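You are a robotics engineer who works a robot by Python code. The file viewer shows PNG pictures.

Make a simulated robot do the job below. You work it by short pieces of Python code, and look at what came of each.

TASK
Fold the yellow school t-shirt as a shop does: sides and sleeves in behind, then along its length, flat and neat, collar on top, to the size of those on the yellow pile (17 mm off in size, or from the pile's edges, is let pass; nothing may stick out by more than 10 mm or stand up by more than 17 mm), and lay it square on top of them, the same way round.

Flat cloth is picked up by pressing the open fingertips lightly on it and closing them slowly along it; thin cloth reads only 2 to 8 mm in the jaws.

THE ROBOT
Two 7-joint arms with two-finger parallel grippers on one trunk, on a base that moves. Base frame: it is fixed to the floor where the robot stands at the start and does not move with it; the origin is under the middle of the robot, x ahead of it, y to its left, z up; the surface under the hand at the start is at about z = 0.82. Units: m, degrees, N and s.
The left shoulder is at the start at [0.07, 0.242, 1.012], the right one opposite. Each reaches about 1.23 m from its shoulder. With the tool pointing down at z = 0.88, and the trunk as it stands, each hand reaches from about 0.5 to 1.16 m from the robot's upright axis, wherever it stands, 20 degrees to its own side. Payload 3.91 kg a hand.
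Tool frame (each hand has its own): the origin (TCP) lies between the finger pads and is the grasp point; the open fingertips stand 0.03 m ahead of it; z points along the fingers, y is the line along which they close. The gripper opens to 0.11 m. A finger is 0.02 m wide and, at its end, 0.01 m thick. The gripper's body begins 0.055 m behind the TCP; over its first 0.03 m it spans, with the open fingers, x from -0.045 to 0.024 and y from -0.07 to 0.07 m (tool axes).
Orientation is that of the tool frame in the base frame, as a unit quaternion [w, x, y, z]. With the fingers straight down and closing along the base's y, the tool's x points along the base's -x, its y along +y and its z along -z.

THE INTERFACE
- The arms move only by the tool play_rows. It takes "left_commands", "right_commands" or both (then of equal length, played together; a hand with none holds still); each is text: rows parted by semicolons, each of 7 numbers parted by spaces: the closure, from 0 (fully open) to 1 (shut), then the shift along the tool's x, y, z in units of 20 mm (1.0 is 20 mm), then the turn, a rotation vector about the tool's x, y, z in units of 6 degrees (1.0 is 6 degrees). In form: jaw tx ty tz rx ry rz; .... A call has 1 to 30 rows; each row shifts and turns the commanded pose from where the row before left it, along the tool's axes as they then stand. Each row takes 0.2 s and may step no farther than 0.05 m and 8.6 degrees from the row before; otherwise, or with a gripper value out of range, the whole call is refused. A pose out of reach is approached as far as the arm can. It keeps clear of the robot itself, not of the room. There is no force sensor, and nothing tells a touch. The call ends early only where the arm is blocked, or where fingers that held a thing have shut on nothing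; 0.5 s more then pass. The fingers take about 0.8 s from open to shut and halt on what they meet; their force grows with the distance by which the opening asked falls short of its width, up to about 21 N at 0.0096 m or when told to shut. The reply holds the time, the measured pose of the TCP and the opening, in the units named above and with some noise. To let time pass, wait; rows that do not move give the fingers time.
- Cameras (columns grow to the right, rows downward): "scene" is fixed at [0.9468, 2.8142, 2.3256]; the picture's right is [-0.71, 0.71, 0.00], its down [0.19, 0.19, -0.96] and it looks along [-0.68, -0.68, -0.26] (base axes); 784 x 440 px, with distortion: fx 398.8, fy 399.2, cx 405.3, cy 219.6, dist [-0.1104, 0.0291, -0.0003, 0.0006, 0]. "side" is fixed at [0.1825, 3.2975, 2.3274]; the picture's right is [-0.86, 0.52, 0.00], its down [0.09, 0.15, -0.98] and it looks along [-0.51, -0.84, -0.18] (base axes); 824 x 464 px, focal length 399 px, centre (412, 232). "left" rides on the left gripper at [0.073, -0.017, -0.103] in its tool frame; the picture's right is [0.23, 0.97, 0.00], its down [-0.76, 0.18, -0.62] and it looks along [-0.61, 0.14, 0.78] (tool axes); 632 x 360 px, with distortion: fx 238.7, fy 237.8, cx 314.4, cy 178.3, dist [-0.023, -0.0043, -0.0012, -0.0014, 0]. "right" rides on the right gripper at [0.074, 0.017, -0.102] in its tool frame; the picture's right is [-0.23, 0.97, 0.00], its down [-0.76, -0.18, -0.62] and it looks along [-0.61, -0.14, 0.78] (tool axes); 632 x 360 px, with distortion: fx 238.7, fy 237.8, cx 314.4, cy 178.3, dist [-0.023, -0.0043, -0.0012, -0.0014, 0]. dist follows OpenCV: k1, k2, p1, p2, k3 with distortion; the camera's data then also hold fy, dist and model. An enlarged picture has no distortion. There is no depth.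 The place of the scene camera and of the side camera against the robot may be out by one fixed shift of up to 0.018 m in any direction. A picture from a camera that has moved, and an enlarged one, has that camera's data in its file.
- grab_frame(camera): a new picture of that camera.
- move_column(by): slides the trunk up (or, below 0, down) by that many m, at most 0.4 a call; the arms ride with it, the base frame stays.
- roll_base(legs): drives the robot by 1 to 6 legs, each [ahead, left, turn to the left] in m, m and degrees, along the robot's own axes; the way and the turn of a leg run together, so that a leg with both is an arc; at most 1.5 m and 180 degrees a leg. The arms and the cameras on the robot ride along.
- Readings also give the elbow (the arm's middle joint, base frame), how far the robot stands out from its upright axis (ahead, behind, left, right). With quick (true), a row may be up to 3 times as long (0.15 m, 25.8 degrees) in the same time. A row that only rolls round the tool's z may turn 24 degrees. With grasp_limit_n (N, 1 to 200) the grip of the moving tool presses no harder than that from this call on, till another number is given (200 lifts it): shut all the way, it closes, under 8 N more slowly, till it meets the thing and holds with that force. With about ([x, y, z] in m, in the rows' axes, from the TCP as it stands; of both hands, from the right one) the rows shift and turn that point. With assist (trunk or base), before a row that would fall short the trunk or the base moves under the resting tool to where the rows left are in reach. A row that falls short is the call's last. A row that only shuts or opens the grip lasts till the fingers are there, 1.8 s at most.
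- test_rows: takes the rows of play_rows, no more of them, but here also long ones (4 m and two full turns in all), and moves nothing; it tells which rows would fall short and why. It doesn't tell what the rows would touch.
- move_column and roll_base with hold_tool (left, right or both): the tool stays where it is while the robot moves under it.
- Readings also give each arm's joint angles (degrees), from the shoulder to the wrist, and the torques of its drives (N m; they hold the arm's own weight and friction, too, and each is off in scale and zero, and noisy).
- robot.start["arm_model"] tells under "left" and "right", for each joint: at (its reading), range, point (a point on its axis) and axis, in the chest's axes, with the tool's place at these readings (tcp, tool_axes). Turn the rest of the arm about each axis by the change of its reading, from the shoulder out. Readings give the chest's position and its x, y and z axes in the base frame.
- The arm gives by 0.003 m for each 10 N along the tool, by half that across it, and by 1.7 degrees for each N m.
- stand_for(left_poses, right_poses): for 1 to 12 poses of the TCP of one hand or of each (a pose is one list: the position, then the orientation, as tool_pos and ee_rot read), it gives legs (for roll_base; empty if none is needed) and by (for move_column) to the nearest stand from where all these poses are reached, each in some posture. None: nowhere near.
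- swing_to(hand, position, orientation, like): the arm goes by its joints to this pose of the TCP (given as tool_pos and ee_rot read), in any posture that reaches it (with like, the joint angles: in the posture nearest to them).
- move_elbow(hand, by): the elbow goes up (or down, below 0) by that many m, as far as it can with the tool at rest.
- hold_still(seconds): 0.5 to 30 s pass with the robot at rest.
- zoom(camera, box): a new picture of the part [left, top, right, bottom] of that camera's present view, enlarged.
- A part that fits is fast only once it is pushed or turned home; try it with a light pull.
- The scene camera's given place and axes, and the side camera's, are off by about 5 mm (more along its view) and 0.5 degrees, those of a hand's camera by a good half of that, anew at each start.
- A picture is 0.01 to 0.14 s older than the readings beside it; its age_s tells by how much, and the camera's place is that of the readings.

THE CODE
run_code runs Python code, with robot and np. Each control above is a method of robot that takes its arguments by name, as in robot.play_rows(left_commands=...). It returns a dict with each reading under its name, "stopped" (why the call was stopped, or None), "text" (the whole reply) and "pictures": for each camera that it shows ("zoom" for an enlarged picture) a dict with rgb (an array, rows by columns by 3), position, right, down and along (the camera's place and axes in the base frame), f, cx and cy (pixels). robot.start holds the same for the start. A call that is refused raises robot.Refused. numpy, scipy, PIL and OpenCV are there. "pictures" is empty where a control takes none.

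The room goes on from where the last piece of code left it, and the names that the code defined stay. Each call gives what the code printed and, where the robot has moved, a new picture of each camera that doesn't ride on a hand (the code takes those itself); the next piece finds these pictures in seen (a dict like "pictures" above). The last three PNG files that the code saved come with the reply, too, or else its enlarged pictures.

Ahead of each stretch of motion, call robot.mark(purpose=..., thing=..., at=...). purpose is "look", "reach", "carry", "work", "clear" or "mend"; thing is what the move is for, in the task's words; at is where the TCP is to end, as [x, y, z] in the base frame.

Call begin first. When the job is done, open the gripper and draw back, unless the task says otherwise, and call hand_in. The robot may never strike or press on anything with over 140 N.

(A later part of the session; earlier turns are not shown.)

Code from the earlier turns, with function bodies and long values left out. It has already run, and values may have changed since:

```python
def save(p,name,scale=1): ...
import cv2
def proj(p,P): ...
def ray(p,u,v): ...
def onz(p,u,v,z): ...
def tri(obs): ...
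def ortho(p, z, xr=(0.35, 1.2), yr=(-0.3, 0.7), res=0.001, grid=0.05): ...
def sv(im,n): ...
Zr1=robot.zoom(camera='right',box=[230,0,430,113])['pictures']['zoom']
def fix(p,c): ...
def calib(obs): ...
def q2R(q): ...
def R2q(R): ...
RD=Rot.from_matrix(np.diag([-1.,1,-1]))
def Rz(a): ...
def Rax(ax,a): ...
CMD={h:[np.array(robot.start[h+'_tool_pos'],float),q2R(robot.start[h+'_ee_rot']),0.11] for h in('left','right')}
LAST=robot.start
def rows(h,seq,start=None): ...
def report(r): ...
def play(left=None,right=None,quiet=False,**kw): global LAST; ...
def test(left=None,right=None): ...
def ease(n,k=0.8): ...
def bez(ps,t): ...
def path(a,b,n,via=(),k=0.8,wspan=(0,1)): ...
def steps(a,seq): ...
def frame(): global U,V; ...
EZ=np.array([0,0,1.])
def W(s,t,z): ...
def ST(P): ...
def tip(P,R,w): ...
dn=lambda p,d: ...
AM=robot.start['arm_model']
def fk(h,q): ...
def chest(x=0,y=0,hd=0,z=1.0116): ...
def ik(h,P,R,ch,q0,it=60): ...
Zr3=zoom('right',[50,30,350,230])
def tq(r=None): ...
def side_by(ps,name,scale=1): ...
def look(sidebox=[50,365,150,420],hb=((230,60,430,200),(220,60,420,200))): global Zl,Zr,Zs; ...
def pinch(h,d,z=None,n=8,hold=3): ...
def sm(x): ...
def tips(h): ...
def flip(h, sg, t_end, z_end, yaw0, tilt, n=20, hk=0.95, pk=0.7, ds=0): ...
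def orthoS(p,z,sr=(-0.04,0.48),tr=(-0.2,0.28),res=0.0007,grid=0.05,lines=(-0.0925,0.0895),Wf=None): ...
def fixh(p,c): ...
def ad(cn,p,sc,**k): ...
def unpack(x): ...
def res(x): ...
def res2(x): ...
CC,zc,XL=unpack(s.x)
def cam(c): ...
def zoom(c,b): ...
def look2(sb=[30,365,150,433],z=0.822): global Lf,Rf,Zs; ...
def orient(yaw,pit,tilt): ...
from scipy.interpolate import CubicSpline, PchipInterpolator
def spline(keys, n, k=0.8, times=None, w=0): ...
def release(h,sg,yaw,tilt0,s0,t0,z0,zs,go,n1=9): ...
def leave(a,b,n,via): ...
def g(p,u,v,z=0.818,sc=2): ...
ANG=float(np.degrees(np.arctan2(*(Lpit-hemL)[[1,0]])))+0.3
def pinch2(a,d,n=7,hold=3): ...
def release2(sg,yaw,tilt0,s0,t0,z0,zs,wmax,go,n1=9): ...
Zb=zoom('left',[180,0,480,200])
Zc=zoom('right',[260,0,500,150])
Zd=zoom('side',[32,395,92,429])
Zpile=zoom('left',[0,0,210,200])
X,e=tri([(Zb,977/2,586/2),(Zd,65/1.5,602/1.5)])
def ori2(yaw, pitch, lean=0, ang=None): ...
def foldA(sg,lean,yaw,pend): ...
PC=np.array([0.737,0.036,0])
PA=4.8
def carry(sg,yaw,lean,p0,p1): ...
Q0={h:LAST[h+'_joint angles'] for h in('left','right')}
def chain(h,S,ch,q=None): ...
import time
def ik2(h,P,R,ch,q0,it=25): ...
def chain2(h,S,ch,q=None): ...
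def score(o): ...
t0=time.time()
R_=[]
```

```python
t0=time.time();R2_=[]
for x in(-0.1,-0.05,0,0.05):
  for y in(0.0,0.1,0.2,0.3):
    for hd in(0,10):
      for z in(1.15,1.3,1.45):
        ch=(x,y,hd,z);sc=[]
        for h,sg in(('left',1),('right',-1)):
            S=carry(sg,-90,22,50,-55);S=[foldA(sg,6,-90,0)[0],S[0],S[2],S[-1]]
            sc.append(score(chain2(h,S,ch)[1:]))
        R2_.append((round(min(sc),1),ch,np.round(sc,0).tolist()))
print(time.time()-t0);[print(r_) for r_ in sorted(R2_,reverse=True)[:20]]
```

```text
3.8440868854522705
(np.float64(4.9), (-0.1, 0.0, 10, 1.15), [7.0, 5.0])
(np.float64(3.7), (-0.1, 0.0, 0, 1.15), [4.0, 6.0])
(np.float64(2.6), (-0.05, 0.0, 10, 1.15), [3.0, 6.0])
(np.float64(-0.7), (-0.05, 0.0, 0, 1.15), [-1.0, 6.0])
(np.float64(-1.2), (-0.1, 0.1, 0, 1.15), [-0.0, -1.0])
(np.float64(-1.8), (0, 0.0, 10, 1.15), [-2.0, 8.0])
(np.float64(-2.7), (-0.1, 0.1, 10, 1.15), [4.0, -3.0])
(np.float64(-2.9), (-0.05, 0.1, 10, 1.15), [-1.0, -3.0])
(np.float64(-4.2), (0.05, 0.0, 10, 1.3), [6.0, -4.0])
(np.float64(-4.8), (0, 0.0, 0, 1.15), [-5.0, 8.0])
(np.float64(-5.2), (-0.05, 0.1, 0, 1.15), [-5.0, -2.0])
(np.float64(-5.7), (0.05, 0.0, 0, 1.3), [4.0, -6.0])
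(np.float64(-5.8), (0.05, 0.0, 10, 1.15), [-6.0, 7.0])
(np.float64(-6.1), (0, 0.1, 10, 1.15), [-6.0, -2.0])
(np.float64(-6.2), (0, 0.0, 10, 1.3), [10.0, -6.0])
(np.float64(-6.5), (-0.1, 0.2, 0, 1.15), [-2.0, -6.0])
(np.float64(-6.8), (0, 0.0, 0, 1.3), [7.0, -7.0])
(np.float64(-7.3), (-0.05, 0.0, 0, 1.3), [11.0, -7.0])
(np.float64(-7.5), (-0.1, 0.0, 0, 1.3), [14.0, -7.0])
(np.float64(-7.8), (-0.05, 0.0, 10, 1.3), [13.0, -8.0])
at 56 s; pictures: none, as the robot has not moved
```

```python
t0=time.time();R3=[]
for lean,p0,p1 in[(22,45,-50),(32,50,-55),(32,40,-55),(40,55,-60)]:
 for x in(-0.12,-0.06,0):
  for y in(0.0,0.1,0.2):
    for hd in(0,10):
      for z in(1.1,1.2,1.3):
        ch=(x,y,hd,z);sc=[];det=[]
        for h,sg in(('left',1),('right',-1)):
            S=carry(sg,-90,lean,p0,p1);S=[foldA(sg,6,-90,0)[0],S[0],S[2],S[-1]]
            o=chain2(h,S,ch)[1:];sc.append(score(o));det.append([(int(a[1]),a[2]) for a in o])
        R3.append((round(float(min(sc)),1),(lean,p0,p1),ch,det))
print(time.time()-t0);[print(r_) for r_ in sorted(R3,reverse=True)[:24]]
```

```text
8.103699445724487
(9.6, (32, 40, -55), (-0.12, 0.0, 10, 1.1), [[(12, 4), (36, 4), (14, 5)], [(9, 5), (30, 3), (20, 6)]])
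(8.2, (32, 40, -55), (-0.12, 0.0, 0, 1.1), [[(8, 4), (31, 4), (13, 5)], [(11, 5), (36, 3), (15, 6)]])
(8.1, (22, 45, -50), (-0.12, 0.0, 10, 1.1), [[(8, 4), (37, 4), (11, 6)], [(14, 5), (29, 3), (18, 6)]])
(7.4, (32, 40, -55), (-0.12, 0.1, 10, 1.1), [[(7, 4), (35, 4), (15, 5)], [(7, 5), (28, 3), (16, 6)]])
(6.0, (32, 40, -55), (-0.06, 0.0, 10, 1.1), [[(5, 4), (28, 4), (14, 5)], [(7, 5), (26, 4), (27, 3)]])
(6.0, (22, 45, -50), (-0.12, 0.0, 0, 1.2), [[(8, 4), (28, 4), (19, 6)], [(6, 5), (30, 3), (16, 6)]])
(4.8, (22, 45, -50), (-0.06, 0.0, 10, 1.2), [[(6, 4), (25, 4), (20, 5)], [(4, 5), (25, 3), (24, 3)]])
(4.6, (22, 45, -50), (-0.12, 0.0, 10, 1.2), [[(12, 4), (34, 4), (14, 6)], [(4, 5), (26, 3), (21, 6)]])
(4.5, (22, 45, -50), (-0.12, 0.1, 10, 1.1), [[(4, 4), (37, 4), (13, 6)], [(8, 4), (27, 3), (14, 6)]])
(4.0, (22, 45, -50), (-0.12, 0.0, 0, 1.1), [[(4, 4), (31, 4), (16, 6)], [(15, 5), (33, 3), (13, 6)]])
(3.5, (32, 40, -55), (-0.12, 0.2, 10, 1.1), [[(5, 4), (36, 4), (17, 5)], [(3, 4), (28, 3), (11, 6)]])
(3.5, (22, 45, -50), (-0.06, 0.0, 0, 1.2), [[(3, 4), (20, 4), (21, 5)], [(5, 5), (29, 3), (23, 6)]])
(3.3, (32, 40, -55), (-0.12, 0.1, 0, 1.1), [[(3, 4), (29, 4), (14, 5)], [(9, 5), (33, 3), (12, 6)]])
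(2.4, (32, 40, -55), (-0.06, 0.0, 0, 1.1), [[(2, 4), (23, 4), (12, 5)], [(8, 5), (32, 4), (23, 6)]])
(2.1, (32, 40, -55), (-0.12, 0.0, 0, 1.2), [[(12, 4), (28, 4), (14, 5)], [(2, 5), (32, 3), (17, 6)]])
(1.8, (22, 45, -50), (-0.06, 0.0, 10, 1.1), [[(1, 4), (29, 4), (17, 5)], [(11, 4), (28, 3), (24, 6)]])
(1.8, (22, 45, -50), (-0.12, 0.2, 10, 1.1), [[(3, 4), (38, 4), (14, 6)], [(1, 4), (27, 3), (10, 6)]])
(1.6, (22, 45, -50), (0, 0.0, 10, 1.2), [[(1, 4), (18, 4), (21, 5)], [(6, 5), (18, 4), (24, 3)]])
(1.2, (32, 40, -55), (-0.06, 0.1, 10, 1.1), [[(1, 4), (27, 4), (15, 5)], [(2, 4), (22, 4), (22, 6)]])
(1.1, (32, 40, -55), (-0.12, 0.2, 0, 1.1), [[(1, 4), (30, 4), (16, 5)], [(8, 4), (30, 3), (8, 6)]])
(0.2, (32, 40, -55), (0, 0.0, 10, 1.1), [[(0, 4), (21, 4), (14, 5)], [(6, 4), (19, 4), (25, 3)]])
(0.1, (32, 40, -55), (-0.12, 0.2, 0, 1.2), [[(6, 4), (27, 4), (17, 5)], [(0, 5), (28, 3), (10, 6)]])
(0.1, (22, 45, -50), (-0.12, 0.1, 0, 1.2), [[(5, 4), (27, 4), (20, 5)], [(0, 5), (27, 3), (14, 6)]])
(-0.1, (22, 45, -50), (-0.12, 0.1, 0, 1.1), [[(0, 4), (31, 4), (17, 5)], [(10, 5), (30, 3), (11, 6)]])
at 56 s; pictures: none, as the robot has not moved
```

```python
R_=[]
for y in(0.15,0.2,0.25,0.3):
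    for hd in(0,4,8):
      for z in(1.1,1.15,1.2,1.25):
        ch=(0,y,hd,z);os_=[chain2(h,[foldA(sg,6,-90,-32)[i] for i in(1,3,5)],ch) for h,sg in(('left',1),('right',-1))]
        R_.append((round(float(min(map(score,os_))),1),ch,[[(int(a[1]),a[2]) for a in o] for o in os_]))
[print(r_) for r_ in sorted(R_,reverse=True)[:8]]
R3=[]
for lean,p0 in[(25,70),(35,70),(25,85)]:
 for x in(-0.22,-0.16):
  for y in(0.15,0.25):
      for z in(1.1,1.2,1.3):
        ch=(x,y,4,z);sc=[];det=[]
        for h,sg in(('left',1),('right',-1)):
            S=carry(sg,-90,lean,p0,-55);S=[foldA(sg,6,-90,0)[0],S[0],S[1]]
            o=chain2(h,S,ch)[1:];sc.append(score(o));det.append([(int(a[1]),a[2]) for a in o])
        R3.append((round(float(min(sc)),1),(lean,p0),ch,det))
[print(r_) for r_ in sorted(R3,reverse=True)[:14]]
Zf=zoom('side',[150,340,320,464]);Zg=zoom('scene',[200,300,380,440])
kf=dict(xr=(-0.9,0.6),yr=(-0.9,0.9),res=0.003,grid=0.1)
sv(np.hstack([ortho(Zf,0.2,**kf),ortho(Zg,0.2,**kf),ortho(Zg,0.0,**kf)]),'a.png')
```

```text
(16.9, (0, 0.3, 4, 1.25), [[(22, 4), (36, 3), (16, 6)], [(20, 4), (30, 3), (18, 6)]])
(16.9, (0, 0.25, 4, 1.25), [[(20, 4), (35, 3), (16, 6)], [(22, 4), (31, 3), (17, 6)]])
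(15.6, (0, 0.3, 4, 1.2), [[(19, 4), (38, 3), (15, 6)], [(18, 4), (31, 3), (17, 6)]])
(15.5, (0, 0.3, 0, 1.25), [[(19, 4), (35, 3), (19, 6)], [(22, 4), (31, 3), (15, 6)]])
(15.4, (0, 0.25, 4, 1.2), [[(18, 4), (37, 3), (15, 6)], [(20, 4), (31, 3), (16, 6)]])
(15.4, (0, 0.2, 4, 1.25), [[(19, 4), (35, 3), (16, 6)], [(22, 3), (31, 3), (15, 6)]])
(15.0, (0, 0.2, 4, 1.2), [[(17, 4), (36, 3), (15, 6)], [(23, 4), (31, 3), (15, 6)]])
(14.8, (0, 0.3, 0, 1.2), [[(17, 4), (37, 3), (17, 6)], [(20, 4), (31, 3), (14, 6)]])
(-23.6, (25, 70), (-0.22, 0.15, 4, 1.1), [[(10, 4), (30, 4)], [(-23, 5), (25, 3)]])
(-24.5, (25, 70), (-0.16, 0.15, 4, 1.1), [[(4, 4), (22, 4)], [(-24, 5), (23, 3)]])
(-26.6, (35, 70), (-0.22, 0.25, 4, 1.1), [[(12, 4), (29, 4)], [(-26, 5), (31, 4)]])
(-26.8, (25, 70), (-0.22, 0.25, 4, 1.1), [[(10, 4), (29, 4)], [(-26, 5), (30, 3)]])
(-27.2, (35, 70), (-0.22, 0.15, 4, 1.1), [[(13, 4), (30, 4)], [(-27, 5), (31, 3)]])
(-29.7, (25, 70), (-0.16, 0.25, 4, 1.1), [[(4, 4), (21, 4)], [(-29, 5), (23, 4)]])
(-30.3, (35, 70), (-0.16, 0.15, 4, 1.1), [[(6, 4), (22, 4)], [(-30, 5), (27, 4)]])
(-31.1, (35, 70), (-0.16, 0.25, 4, 1.1), [[(5, 4), (21, 4)], [(-31, 5), (23, 4)]])
(-33.3, (25, 70), (-0.22, 0.15, 4, 1.2), [[(17, 4), (29, 4)], [(-33, 5), (21, 3)]])
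(-34.3, (25, 70), (-0.16, 0.15, 4, 1.2), [[(11, 4), (21, 4)], [(-34, 5), (20, 3)]])
(-37.8, (25, 70), (-0.22, 0.25, 4, 1.2), [[(17, 4), (28, 4)], [(-37, 5), (30, 3)]])
(-37.9, (35, 70), (-0.22, 0.15, 4, 1.2), [[(19, 4), (23, 3)], [(-37, 5), (30, 3)]])
(-38.0, (35, 70), (-0.22, 0.25, 4, 1.2), [[(18, 4), (23, 3)], [(-37, 5), (31, 4)]])
(-40.4, (25, 85), (-0.16, 0.15, 4, 1.1), [[(6, 4), (22, 4)], [(-40, 5), (19, 3)]])
at 56 s; pictures: a.png
```

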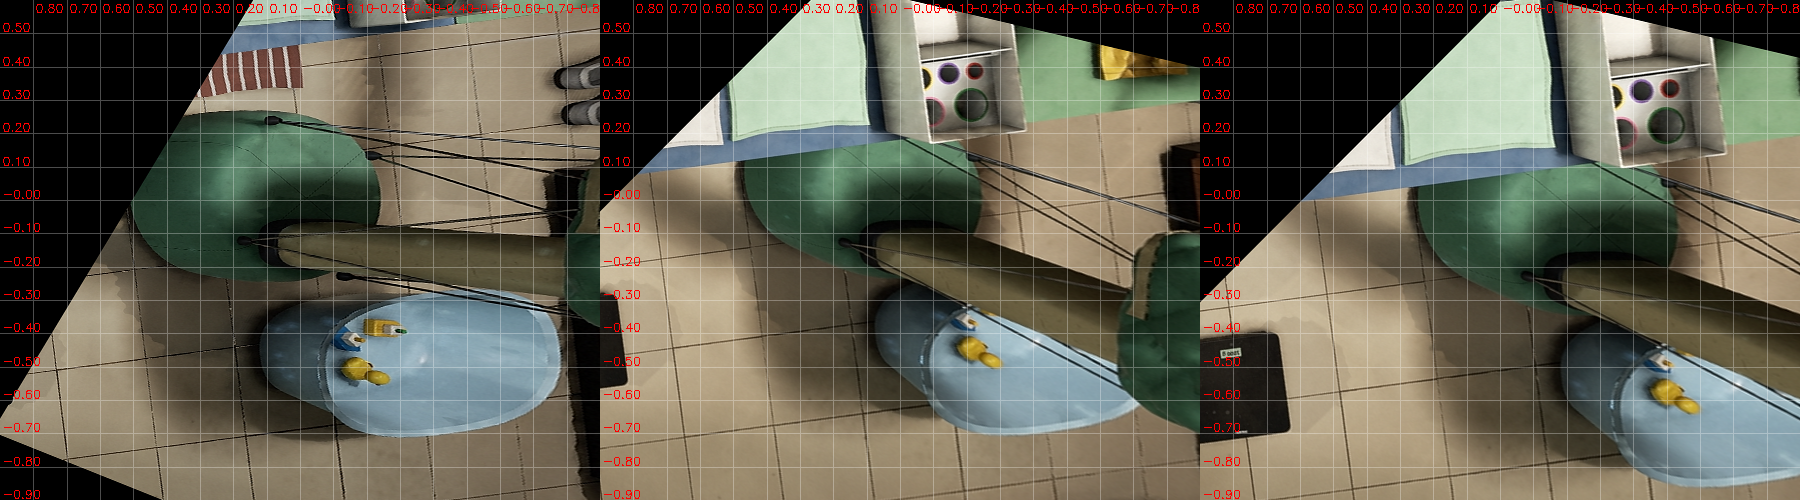

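```python
def ikfree(h,P,R,ch,q,bias=0,it=20):
    c,Rc=ch;Pt=Rc.T@(P-c);Rt=Rc.T@R.as_matrix();q=np.array(q,float)
    for k in range(it):
        p,Rm,Ps,As=fk(h,q);e=np.r_[Pt-p,0.3*cv2.Rodrigues(Rt@Rm.T)[0].ravel()]
        J=np.vstack([np.cross(As,p-Ps).T,0.3*As.T]);dq=np.degrees(J.T@np.linalg.solve(J@J.T+1e-5*np.eye(6),e))
        if k==0 and bias:
            n=np.linalg.svd(J)[2][-1];ax=Ps[5]-Ps[1];de=np.cross(As[:3],Ps[3]-Ps[:3]).T@n[:3];n*=np.sign(de@np.cross(ax,Ps[3]-Ps[1]));dq+=bias*n
        dq*=min(1,15/(np.abs(dq).max()+1e-9));q=q+dq
        if k>0 and np.linalg.norm(e)<1e-4:break
    return q,(Rc@Ps.T).T+c
for ch,lean,p0 in[((-0.2,0.22,4,1.2),25,65),((-0.2,0.22,4,1.05),25,65),((-0.2,0.35,4,1.2),35,65)]:
    h,sg='right',-1;S=carry(sg,-90,lean,p0,-55)[0];q=chain2(h,[foldA(sg,6,-90,0)[0],S],ch)[-1][3];C=chest(*ch);print(ch,lean,p0)
    for b in(-12,12):
        qq=q.copy()
        for i in range(9):
            qq,Ps=ikfree(h,S[0],S[1],C,qq,b if i else 0)
            if i%2==0:print('  ',b,qq.round(0),Ps[3].round(2))
```

```text
(-0.2, 0.22, 4, 1.2) 25 65
   -12 [  80.   43. -117.  127. -195.   57.   22.] [ 0.32 -0.33  1.11]
   -12 [  92.   37. -131.  127. -197.   60.   36.] [ 0.36 -0.29  1.19]
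   -12 [ 102.   27. -144.  127. -198.   64.   50.] [ 0.39 -0.21  1.27]
   -12 [ 109.   15. -155.  127. -198.   69.   65.] [ 0.4  -0.11  1.34]
   -12 [ 114.    2. -164.  127. -197.   73.   81.] [0.39 0.01 1.39]
   12 [  80.   43. -117.  127. -195.   57.   22.] [ 0.32 -0.33  1.11]
   12 [  67.   46. -102.  127. -192.   54.   10.] [ 0.28 -0.36  1.03]
   12 [  53.   47.  -87.  127. -189.   52.   -2.] [ 0.23 -0.36  0.96]
   12 [  40.   45.  -72.  127. -185.   51.  -15.] [ 0.18 -0.36  0.89]
   12 [  28.   41.  -58.  127. -181.   51.  -29.] [ 0.13 -0.33  0.83]
(-0.2, 0.22, 4, 1.05) 25 65
   -12 [  98.   44. -118.  135. -178.   58.   21.] [ 0.32 -0.34  1.09]
   -12 [ 110.   37. -131.  135. -182.   58.   35.] [ 0.34 -0.3   1.17]
   -12 [ 120.   28. -143.  135. -186.   58.   50.] [ 0.34 -0.23  1.26]
   -12 [ 127.   17. -153.  135. -190.   60.   67.] [ 0.33 -0.13  1.34]
   -12 [ 133.    4. -161.  135. -193.   63.   84.] [ 0.31 -0.02  1.39]
   12 [  98.   44. -118.  135. -178.   58.   21.] [ 0.32 -0.34  1.09]
   12 [  85.   47. -103.  135. -175.   58.    8.] [ 0.3  -0.36  1.  ]
   12 [  71.   48.  -88.  135. -172.   59.   -3.] [ 0.28 -0.37  0.92]
   12 [  57.   47.  -73.  135. -169.   61.  -15.] [ 0.25 -0.36  0.84]
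   12 [  43.   42.  -58.  135. -167.   63.  -27.] [ 0.21 -0.34  0.75]
(-0.2, 0.35, 4, 1.2) 35 65
   -12 [  55.   64.  -89.  127. -194.   25.    6.] [ 0.14 -0.34  1.05]
   -12 [  67.   64. -103.  127. -203.   27.   18.] [ 0.17 -0.34  1.09]
   -12 [  80.   62. -117.  127. -211.   30.   30.] [ 0.2  -0.33  1.13]
   -12 [  91.   58. -132.  127. -218.   34.   42.] [ 0.23 -0.31  1.18]
   -12 [ 102.   51. -146.  127. -223.   41.   54.] [ 0.27 -0.27  1.24]
   12 [  55.   64.  -89.  127. -194.   25.    6.] [ 0.14 -0.34  1.05]
   12 [  44.   64.  -75.  127. -185.   24.   -7.] [ 0.11 -0.34  1.01]
   12 [  33.   62.  -63.  127. -175.   24.  -21.] [ 0.09 -0.34  0.97]
   12 [  23.   59.  -51.  127. -164.   26.  -35.] [ 0.06 -0.32  0.92]
   12 [  14.   54.  -40.  127. -154.   28.  -51.] [ 0.03 -0.3   0.88]
at 56 s; pictures: none, as the robot has not moved
```

```python
p0=tip(W(0.386,-0.001,0.8238),orient(0,0,0),0.074)
s1=path(CMD['left'],p0,12,via=[p0[0]+0.13*EZ-0.03*U,p0[0]+0.05*EZ],k=0.9,wspan=(0,0.6))
s2=[p0]+[(p0[0],p0[1],0.074+0.026*i/6) for i in range(1,7)];s2+=[s2[-1]]
print(steps(CMD['left'],s1+s2))
robot.mark(purpose='work',thing='yellow t-shirt, spread the shoulders flat',at=list(p0[0]))
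r=play(s1+s2);tq();look2([25,370,150,440]);save(zoom('side',[32,395,92,429]),'b.png',1.5)
```

```text
(np.float64(0.0309), np.float64(5.62))
left [0.9218 0.3361 0.8551] err mm [-1.1 -0.4  1.3] deg [-0.1  0.2 -0.1] w 0.0996 elb [0.479, 0.578, 1.128]
right [0.5394 0.2684 1.0018] err mm [-1.2 -1.9  1.8] deg [-0.1  0.   0.1] w 0.036 elb [0.542, -0.228, 1.278]
t 60.1 stopped None
[46.44, -5.39, 12.49, -6.07, 0.74, 0.12, -0.1] [40.94, 9.95, 15.92, -7.09, 0.0, -0.3, 0.09]
at 60 s; pictures: scene, side, a.png, c.png, b.png
```

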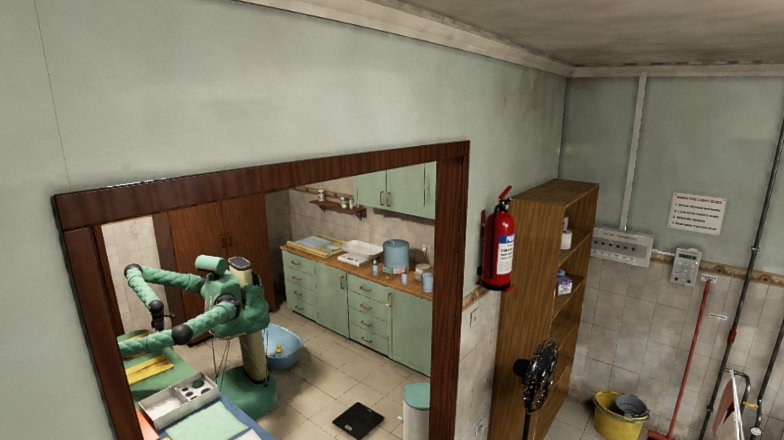

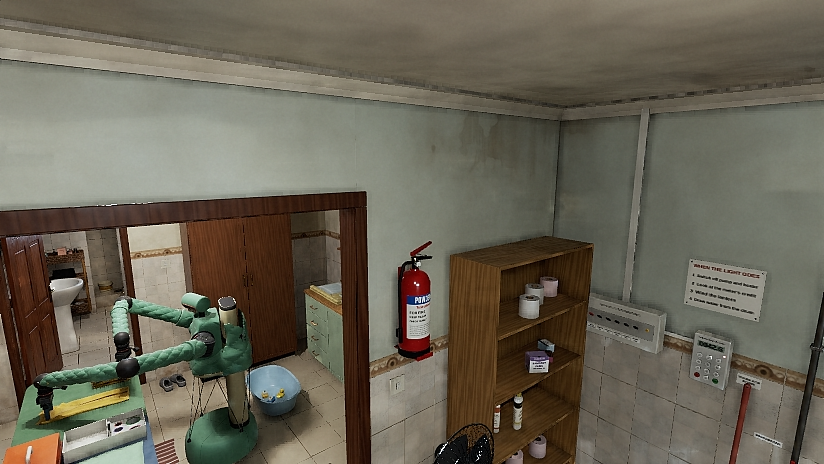

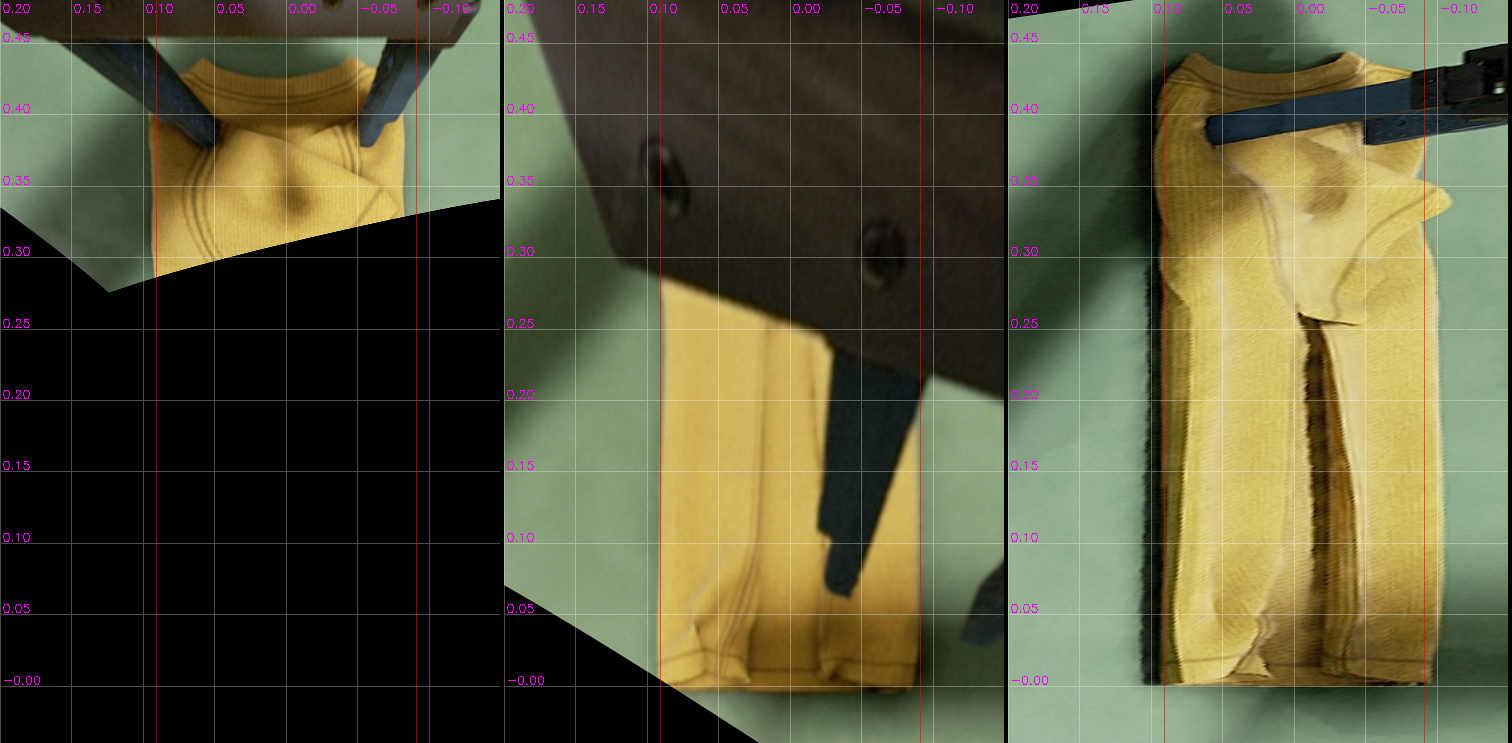

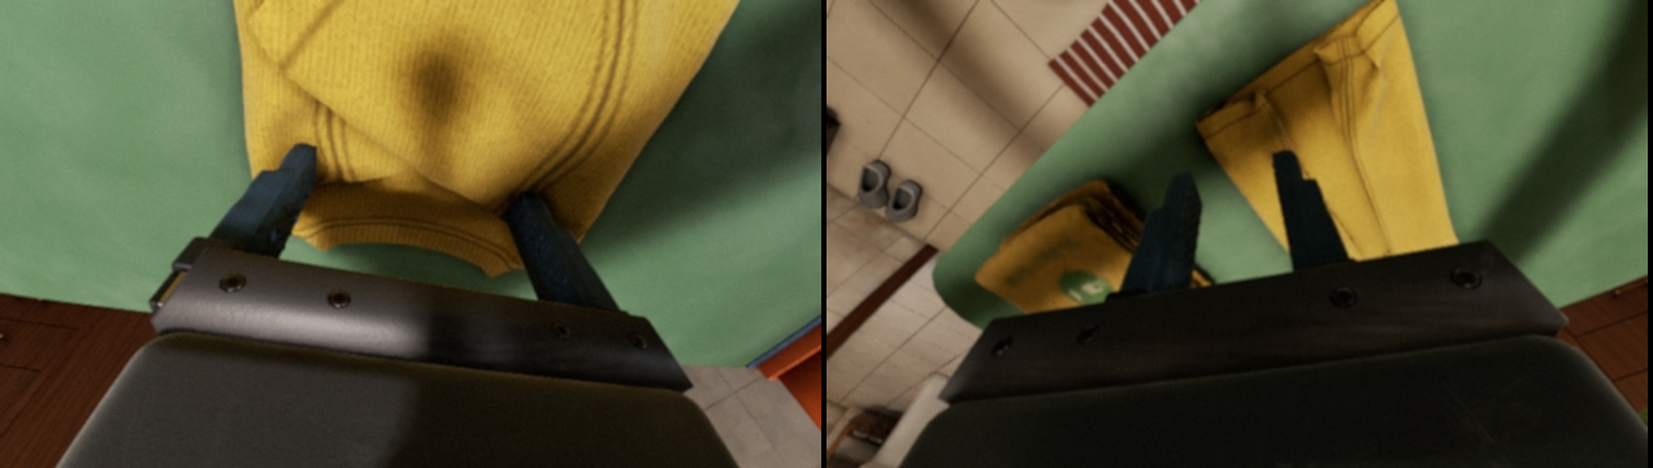

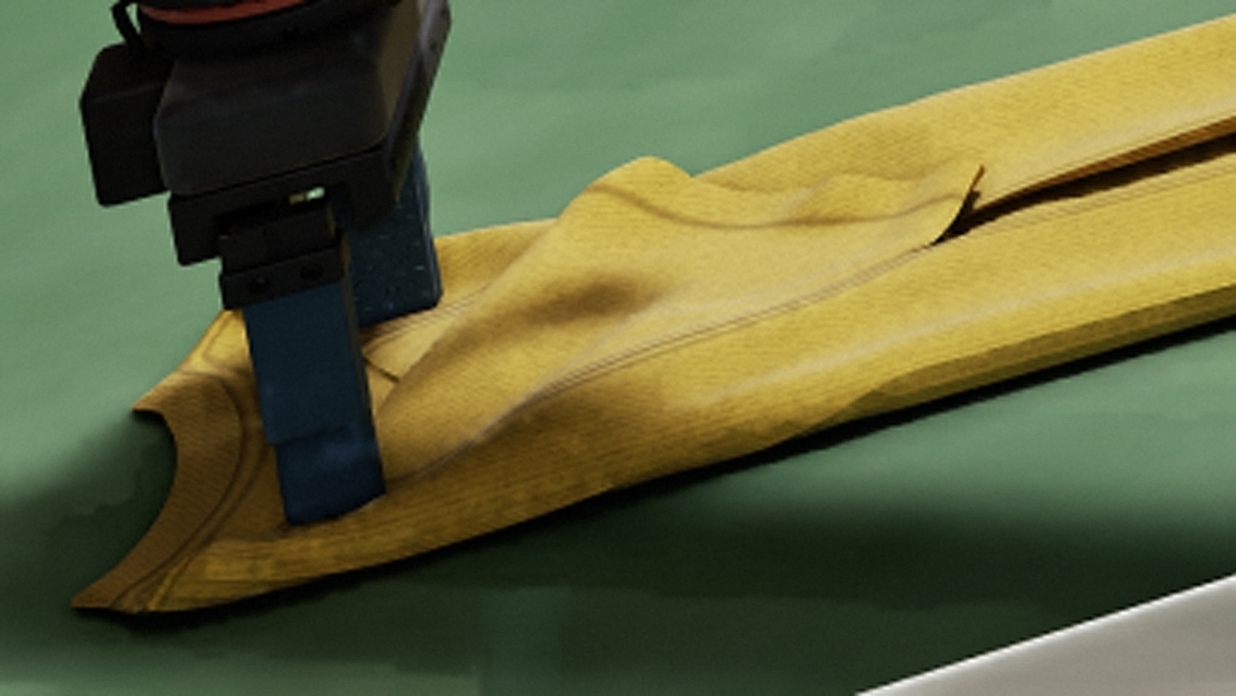

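```python
a=(p0[0],p0[1],0.108)
hL=tip(W(0.16,0.08,0.97),ori2(-70,0,4),0.04);hR=tip(W(0.018,-0.075,0.95),ori2(-90,0,-5),0.036)
sL=[(p0[0],p0[1],0.104),a,a]+path(a,hL,14,via=[a[0]+0.09*EZ,a[0]+0.14*EZ-0.05*U],wspan=(0.25,1));sR=[tuple(CMD['right'])]*3+path(CMD['right'],hR,14)
print(steps(CMD['left'],sL),steps(CMD['right'],sR))
robot.mark(purpose='reach',thing='yellow t-shirt, hem',at=list(W(0.018,0.069,0.855)))
r=play(sL,sR)
r=robot.move_column(by=0.23,hold_tool='both');report(r)
r=robot.roll_base(legs=[[0.0,0.25,4]],hold_tool='both');LAST=r;report(r);print(r['text'])
look2([25,370,150,440])
```

```text
(np.float64(0.0349), np.float64(7.24)) (np.float64(0.0048), np.float64(7.25))
left [0.69   0.4029 1.0009] err mm [-1.6 -0.5  1. ] deg [-0.1  0.1  0.2] w 0.0394 elb [0.291, 0.723, 1.129]
right [0.5599 0.2323 0.9815] err mm [-1.3 -1.8  1.6] deg [-0.2  0.1 -0.1] w 0.036 elb [0.504, -0.259, 1.336]
t 64.6 stopped None
left [0.6903 0.4029 1.    ] err mm [-1.3 -0.5  0.1] deg [-0.   0.2  0.1] w 0.0394 elb [0.302, 0.73, 1.292]
right [0.5595 0.2321 0.9811] err mm [-1.7 -2.   1.2] deg [-0.2  0.1  0. ] w 0.036 elb [0.558, -0.192, 1.472]
t 68.5 stopped None
left [0.6874 0.4111 1.0003] err mm [-4.2  7.7  0.4] deg [-0.1 -0.2  0.7] w 0.0394 elb [0.446, 0.851, 1.321]
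right [0.5592 0.2387 0.9814] err mm [-2.   4.6  1.5] deg [-0.1  0.2  0.7] w 0.036 elb [0.521, -0.158, 1.504]
t 74.1 stopped None
time: 74.1
left_tool_pos: [0.6874, 0.4111, 1.0003]
left_ee_rot: [0.023, 0.539, 0.842, -0.028]
left_grip_width: 0.0394
left_joint angles: [102.1, 39.8, -109.9, 112.7, 94.8, -71.2, 0.8]
left_joint torques: [42.33, -1.47, 13.95, -0.57, 0.74, 0.09, -0.38]
left_elbow: [0.446, 0.851, 1.321]
right_tool_pos: [0.5592, 0.2387, 0.9814]
right_ee_rot: [-0.033, 0.677, 0.735, 0.028]
right_grip_width: 0.036
right_joint angles: [124.6, 25.2, -137.1, 128.8, -80.5, 43.3, -3.4]
right_joint torques: [37.86, -3.51, 11.5, -0.92, 0.14, -0.26, 0.0]
right_elbow: [0.521, -0.158, 1.504]
trunk travel left (down, up): [-0.687, 0.253]
robot x, y, heading: [-0.0088, 0.2528, 4.5]
stands out: [0.77, 0.27, 0.65, 0.54]
chest position: [0.0023, 0.2539, 1.2413]
chest axes: [[0.9969, 0.078, -0.0098], [-0.078, 0.997, -0.001], [0.0097, 0.0017, 1.0]]
at 74 s; pictures: scene, side, a.png, b.png, c.png
```

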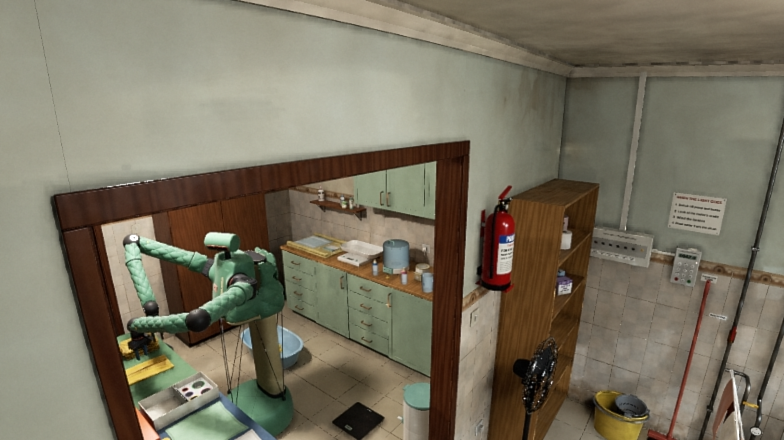

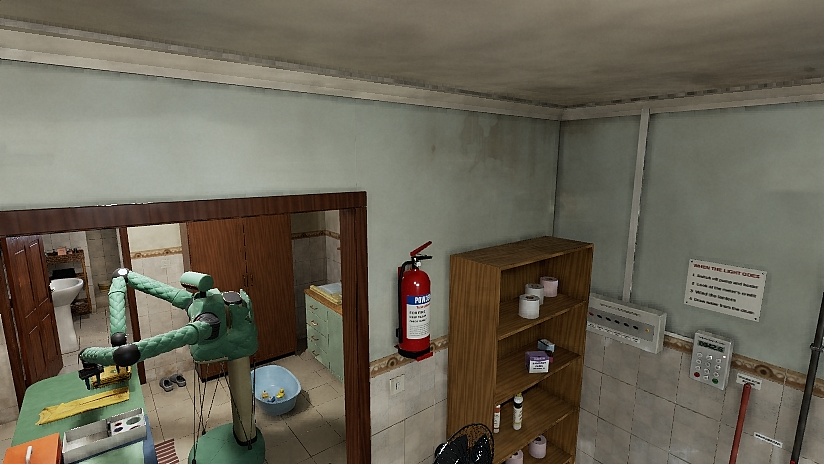

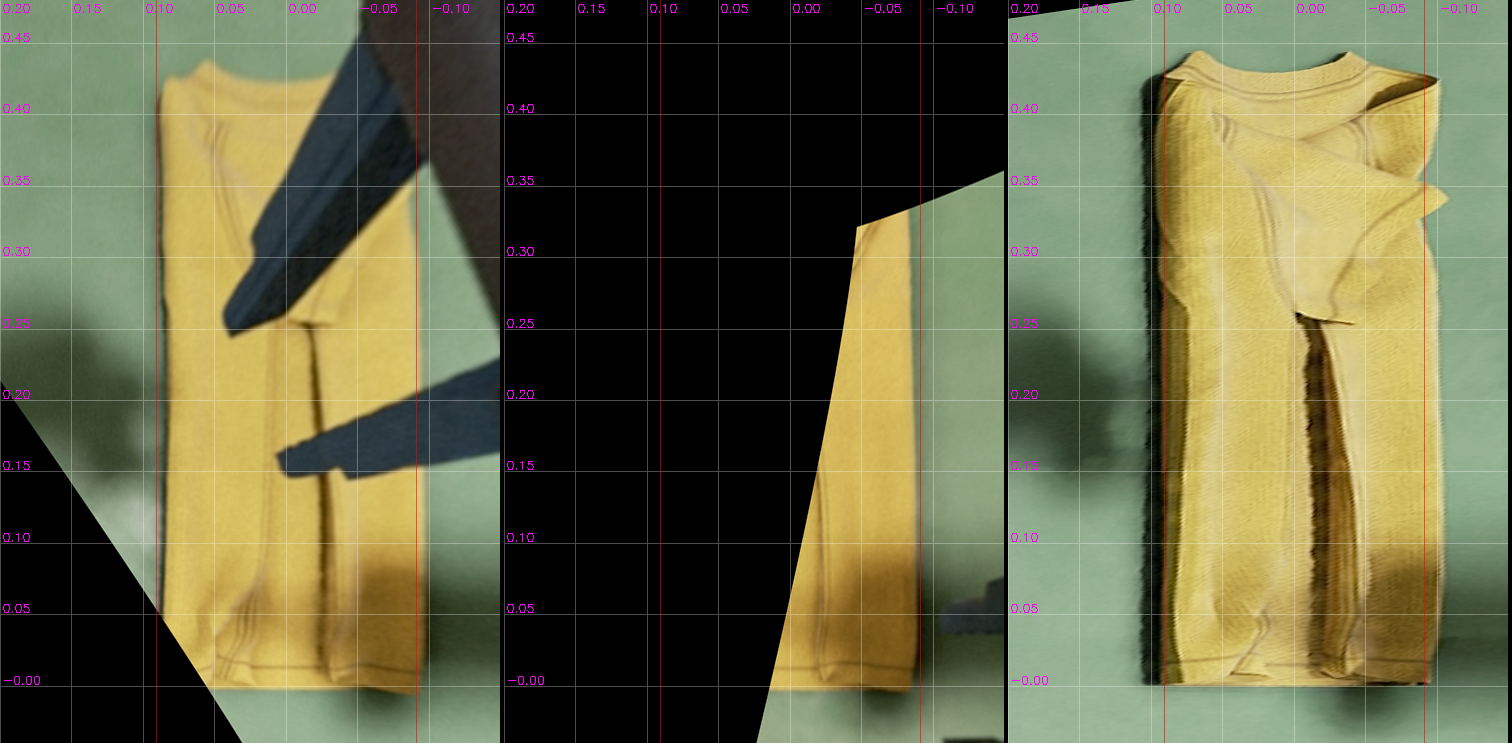

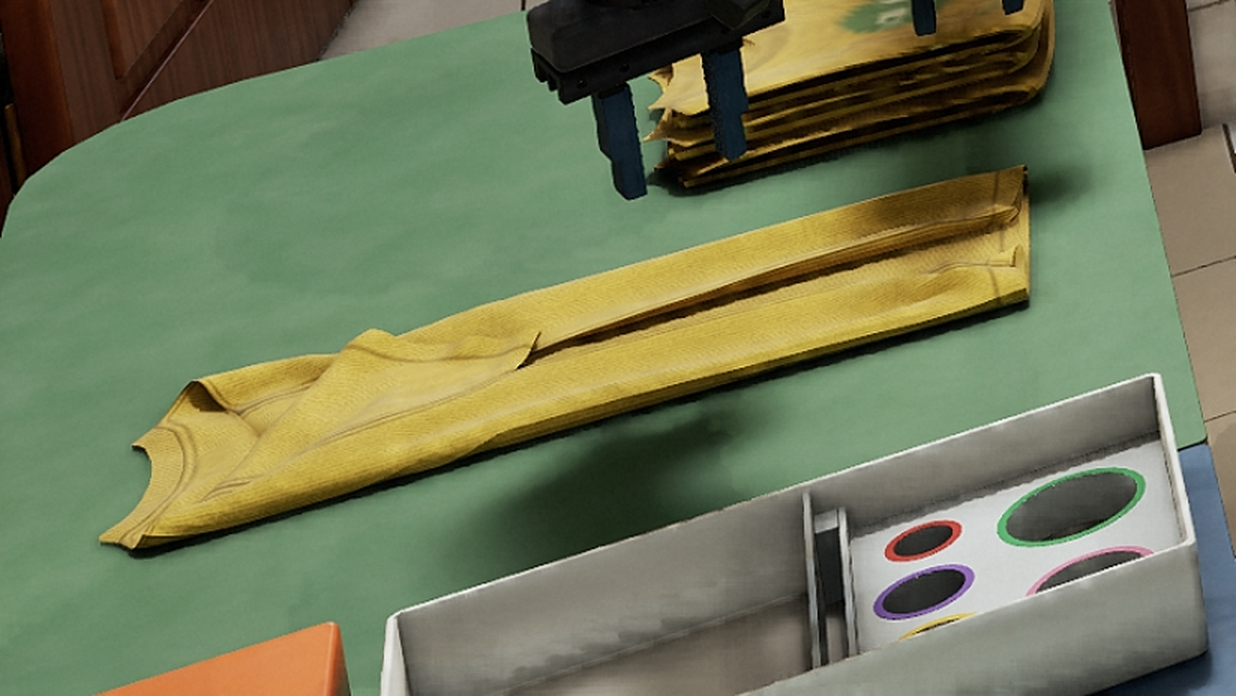

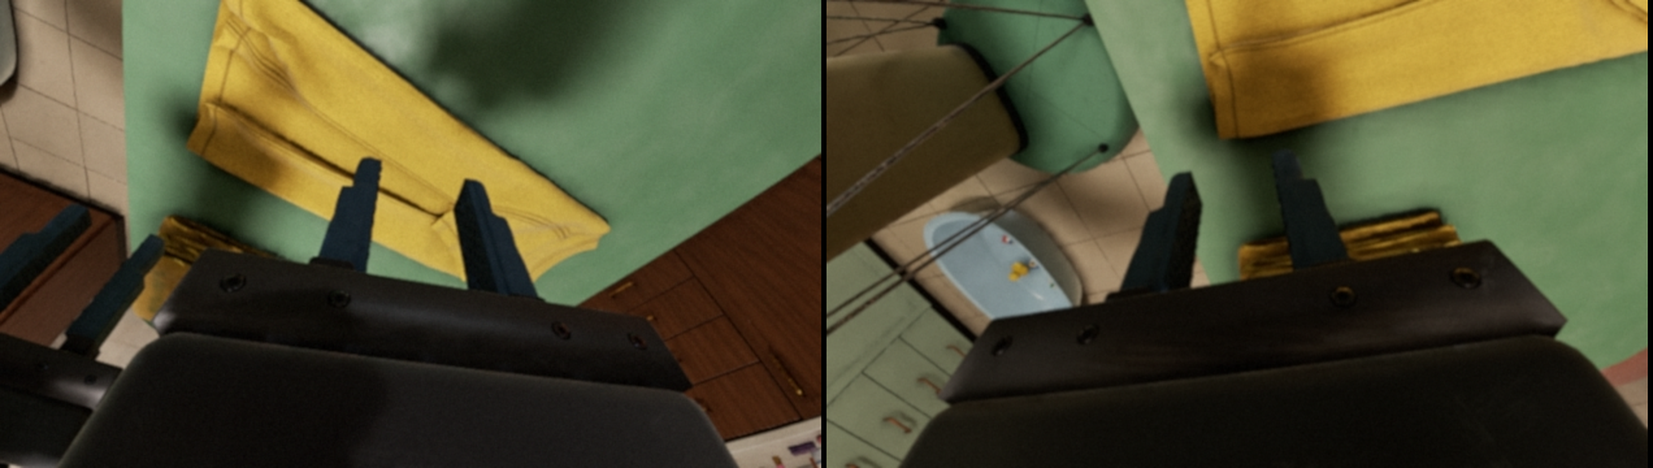

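```python
def resync(r=None):
    r=r or LAST
    for h in('left','right'):CMD[h]=[np.array(r[h+'_tool_pos'])+[0.0012,0.001,-0.001],q2R(r[h+'_ee_rot']),CMD[h][2]]
resync()
gL=tip(W(0.023,0.066,0.836),ori2(-90,0,6),0.034);gR=tip(W(0.023,-0.068,0.832),ori2(-90,0,-6),0.034)
sL=path(CMD['left'],gL,12,via=[gL[0]+0.11*EZ+0.01*V,gL[0]+0.05*EZ],k=0.9);sR=path(CMD['right'],gR,12,k=0.9)
def foldseq(t,lean,t1=None,n=26,send=0.380):
    K=np.array([(0.040,0.8225,0),(0.054,0.885,0),(0.105,0.945,0),(0.195,0.968,-10),(0.30,0.925,-25),(send,0.850,-32)]);f=CubicSpline(np.linspace(0,1,6),K,bc_type='natural')
    return [tip(W(f(x)[0],t+((t1 or t)-t)*x,f(x)[1]),ori2(-90,f(x)[2],lean),0) for x in ease(n,0.8)]
fL=foldseq(0.066,6);fR=foldseq(-0.068,-6)
print(steps(CMD['left'],sL),steps(CMD['right'],sR),steps(fL[0],fL))
t=test(sL+fL[1::2],sR+fR[1::2])['text'];print(t)
if t.startswith('every'):
    robot.mark(purpose='reach',thing='yellow t-shirt, hem corners',at=list(gL[0]))
    r=play(sL,sR);tq();look([80,375,160,425],((200,50,460,210),(190,50,450,210)));save(zoom('scene',[140,335,200,385]),'c.png',1.3)
```

```text
(np.float64(0.0283), np.float64(2.59)) (np.float64(0.0148), np.float64(0.16)) (np.float64(0.0322), np.float64(4.25))
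every row is in reach
left [0.5549 0.379  0.8666] err mm [-1.  -1.8  0.8] deg [-0.   0.4 -0.1] w 0.0334 elb [0.452, 0.852, 1.251]
right [0.565  0.2404 0.8623] err mm [-0.8 -0.5  0.5] deg [-0.1 -0.1  0.2] w 0.0339 elb [0.566, -0.215, 1.306]
t 78.0 stopped None
[38.19, -0.96, 11.8, 4.0, 0.57, -0.02, -0.07] [40.09, -0.42, 12.9, 2.69, -0.02, -0.22, 0.25]
at 78 s; pictures: scene, side, a.png, b.png, c.png
```

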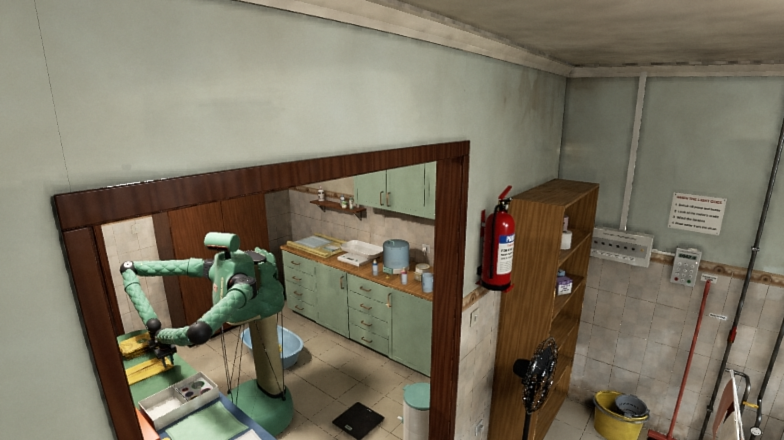

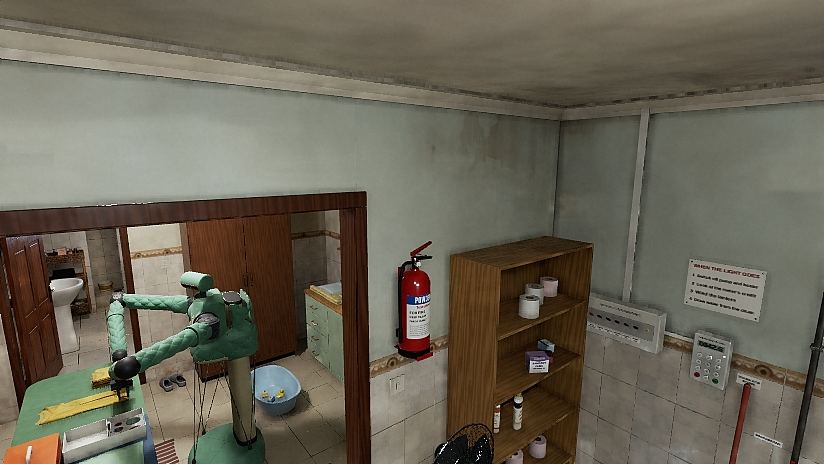

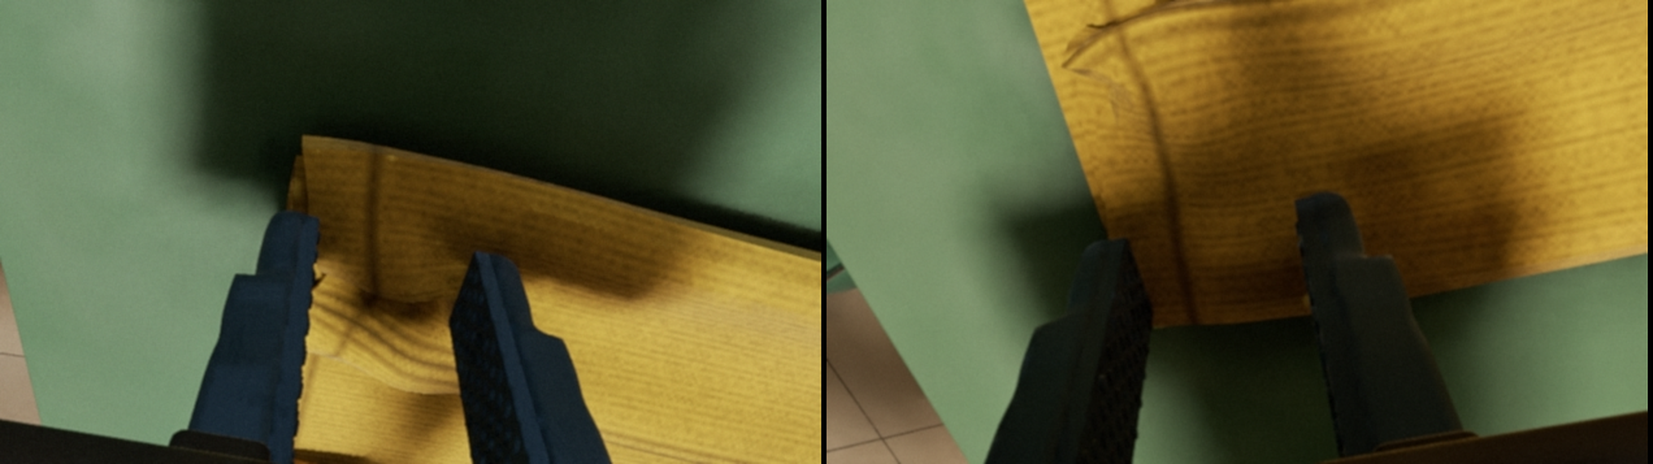

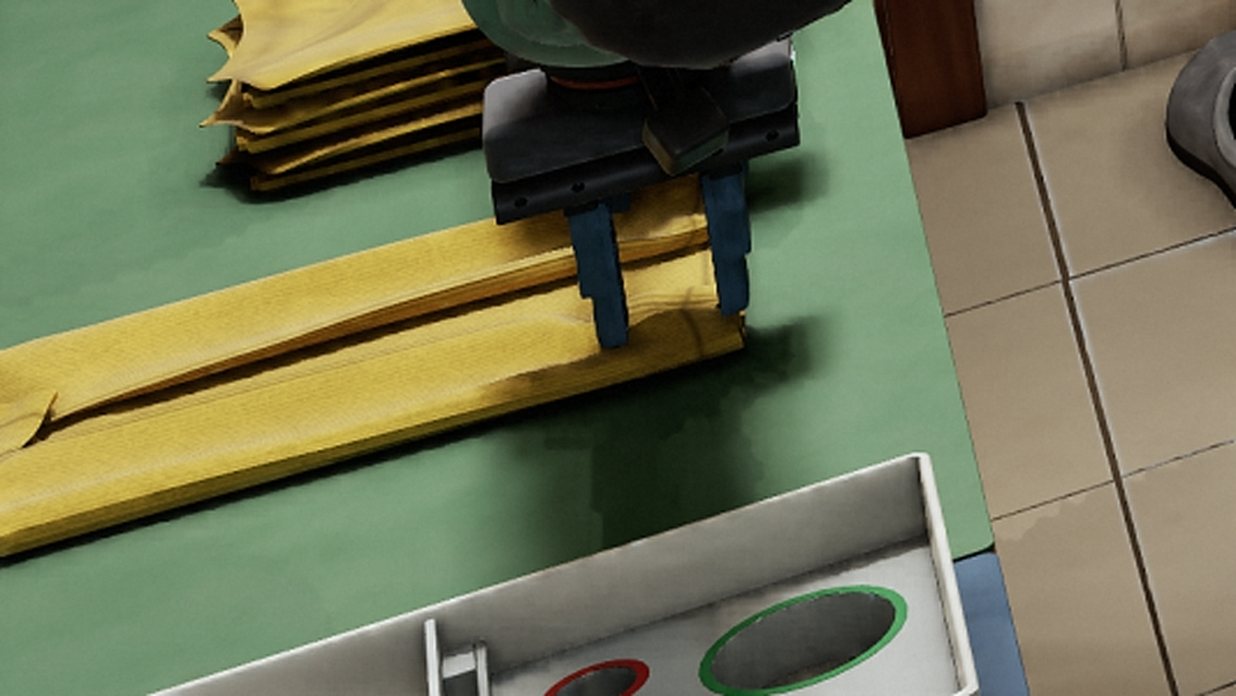

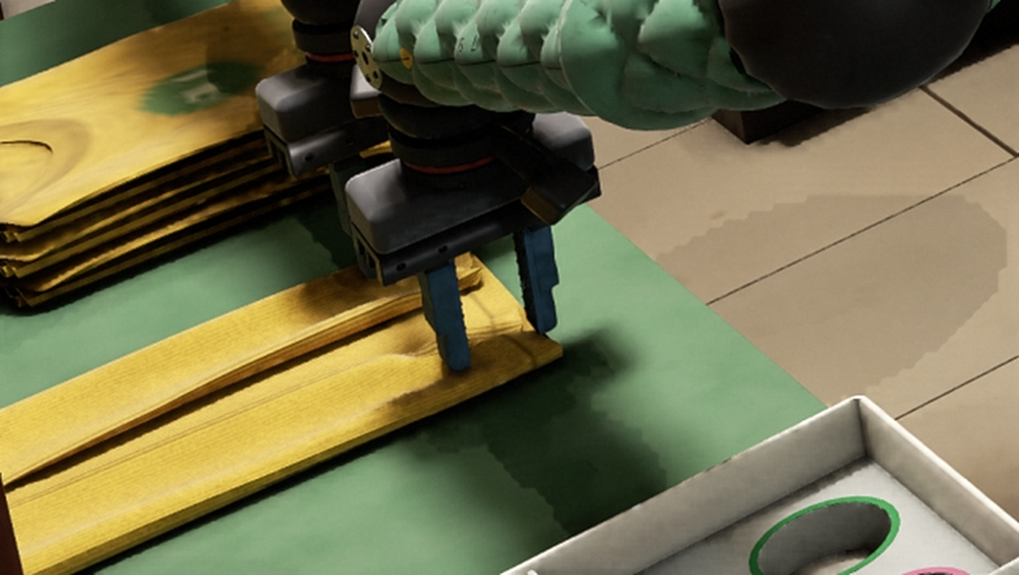

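```python
pL=tip(W(0.026,0.066,0.8222),ori2(-90,0,6),0.034);pR=tip(W(0.025,-0.068,0.8222),ori2(-90,0,-6),0.034)
sL=path(CMD['left'],pL,3)+[pL]+pinch2(pL,U,8);sR=path(CMD['right'],pR,3)+[pR]+pinch2(pR,U,8)
robot.mark(purpose='work',thing='yellow t-shirt, pinch the hem corners',at=list(sL[-1][0]))
r=play(sL,sR);tq();look([80,375,160,425],((200,50,460,210),(190,50,450,210)));save(zoom('scene',[140,335,200,385]),'c.png',1.3);print(ST(tips('left')),ST(tips('right')))
```

```text
left [0.5743 0.3797 0.8553] err mm [-1.5 -2.5  3.3] deg [ 0.2  0.1 -0.2] w 0.0043 elb [0.458, 0.845, 1.247]
right [0.5826 0.2414 0.8544] err mm [-2.1 -0.8  2.4] deg [0.2 0.1 0.1] w 0.0058 elb [0.567, -0.213, 1.299]
t 81.1 stopped None
[37.51, -0.41, 9.55, 2.35, 0.25, -0.05, -0.17] [39.03, 0.05, 11.37, 0.82, -0.37, -0.23, 0.04]
[0.043 0.066] [ 0.042 -0.068]
at 81 s; pictures: scene, side, a.png, b.png, c.png
```

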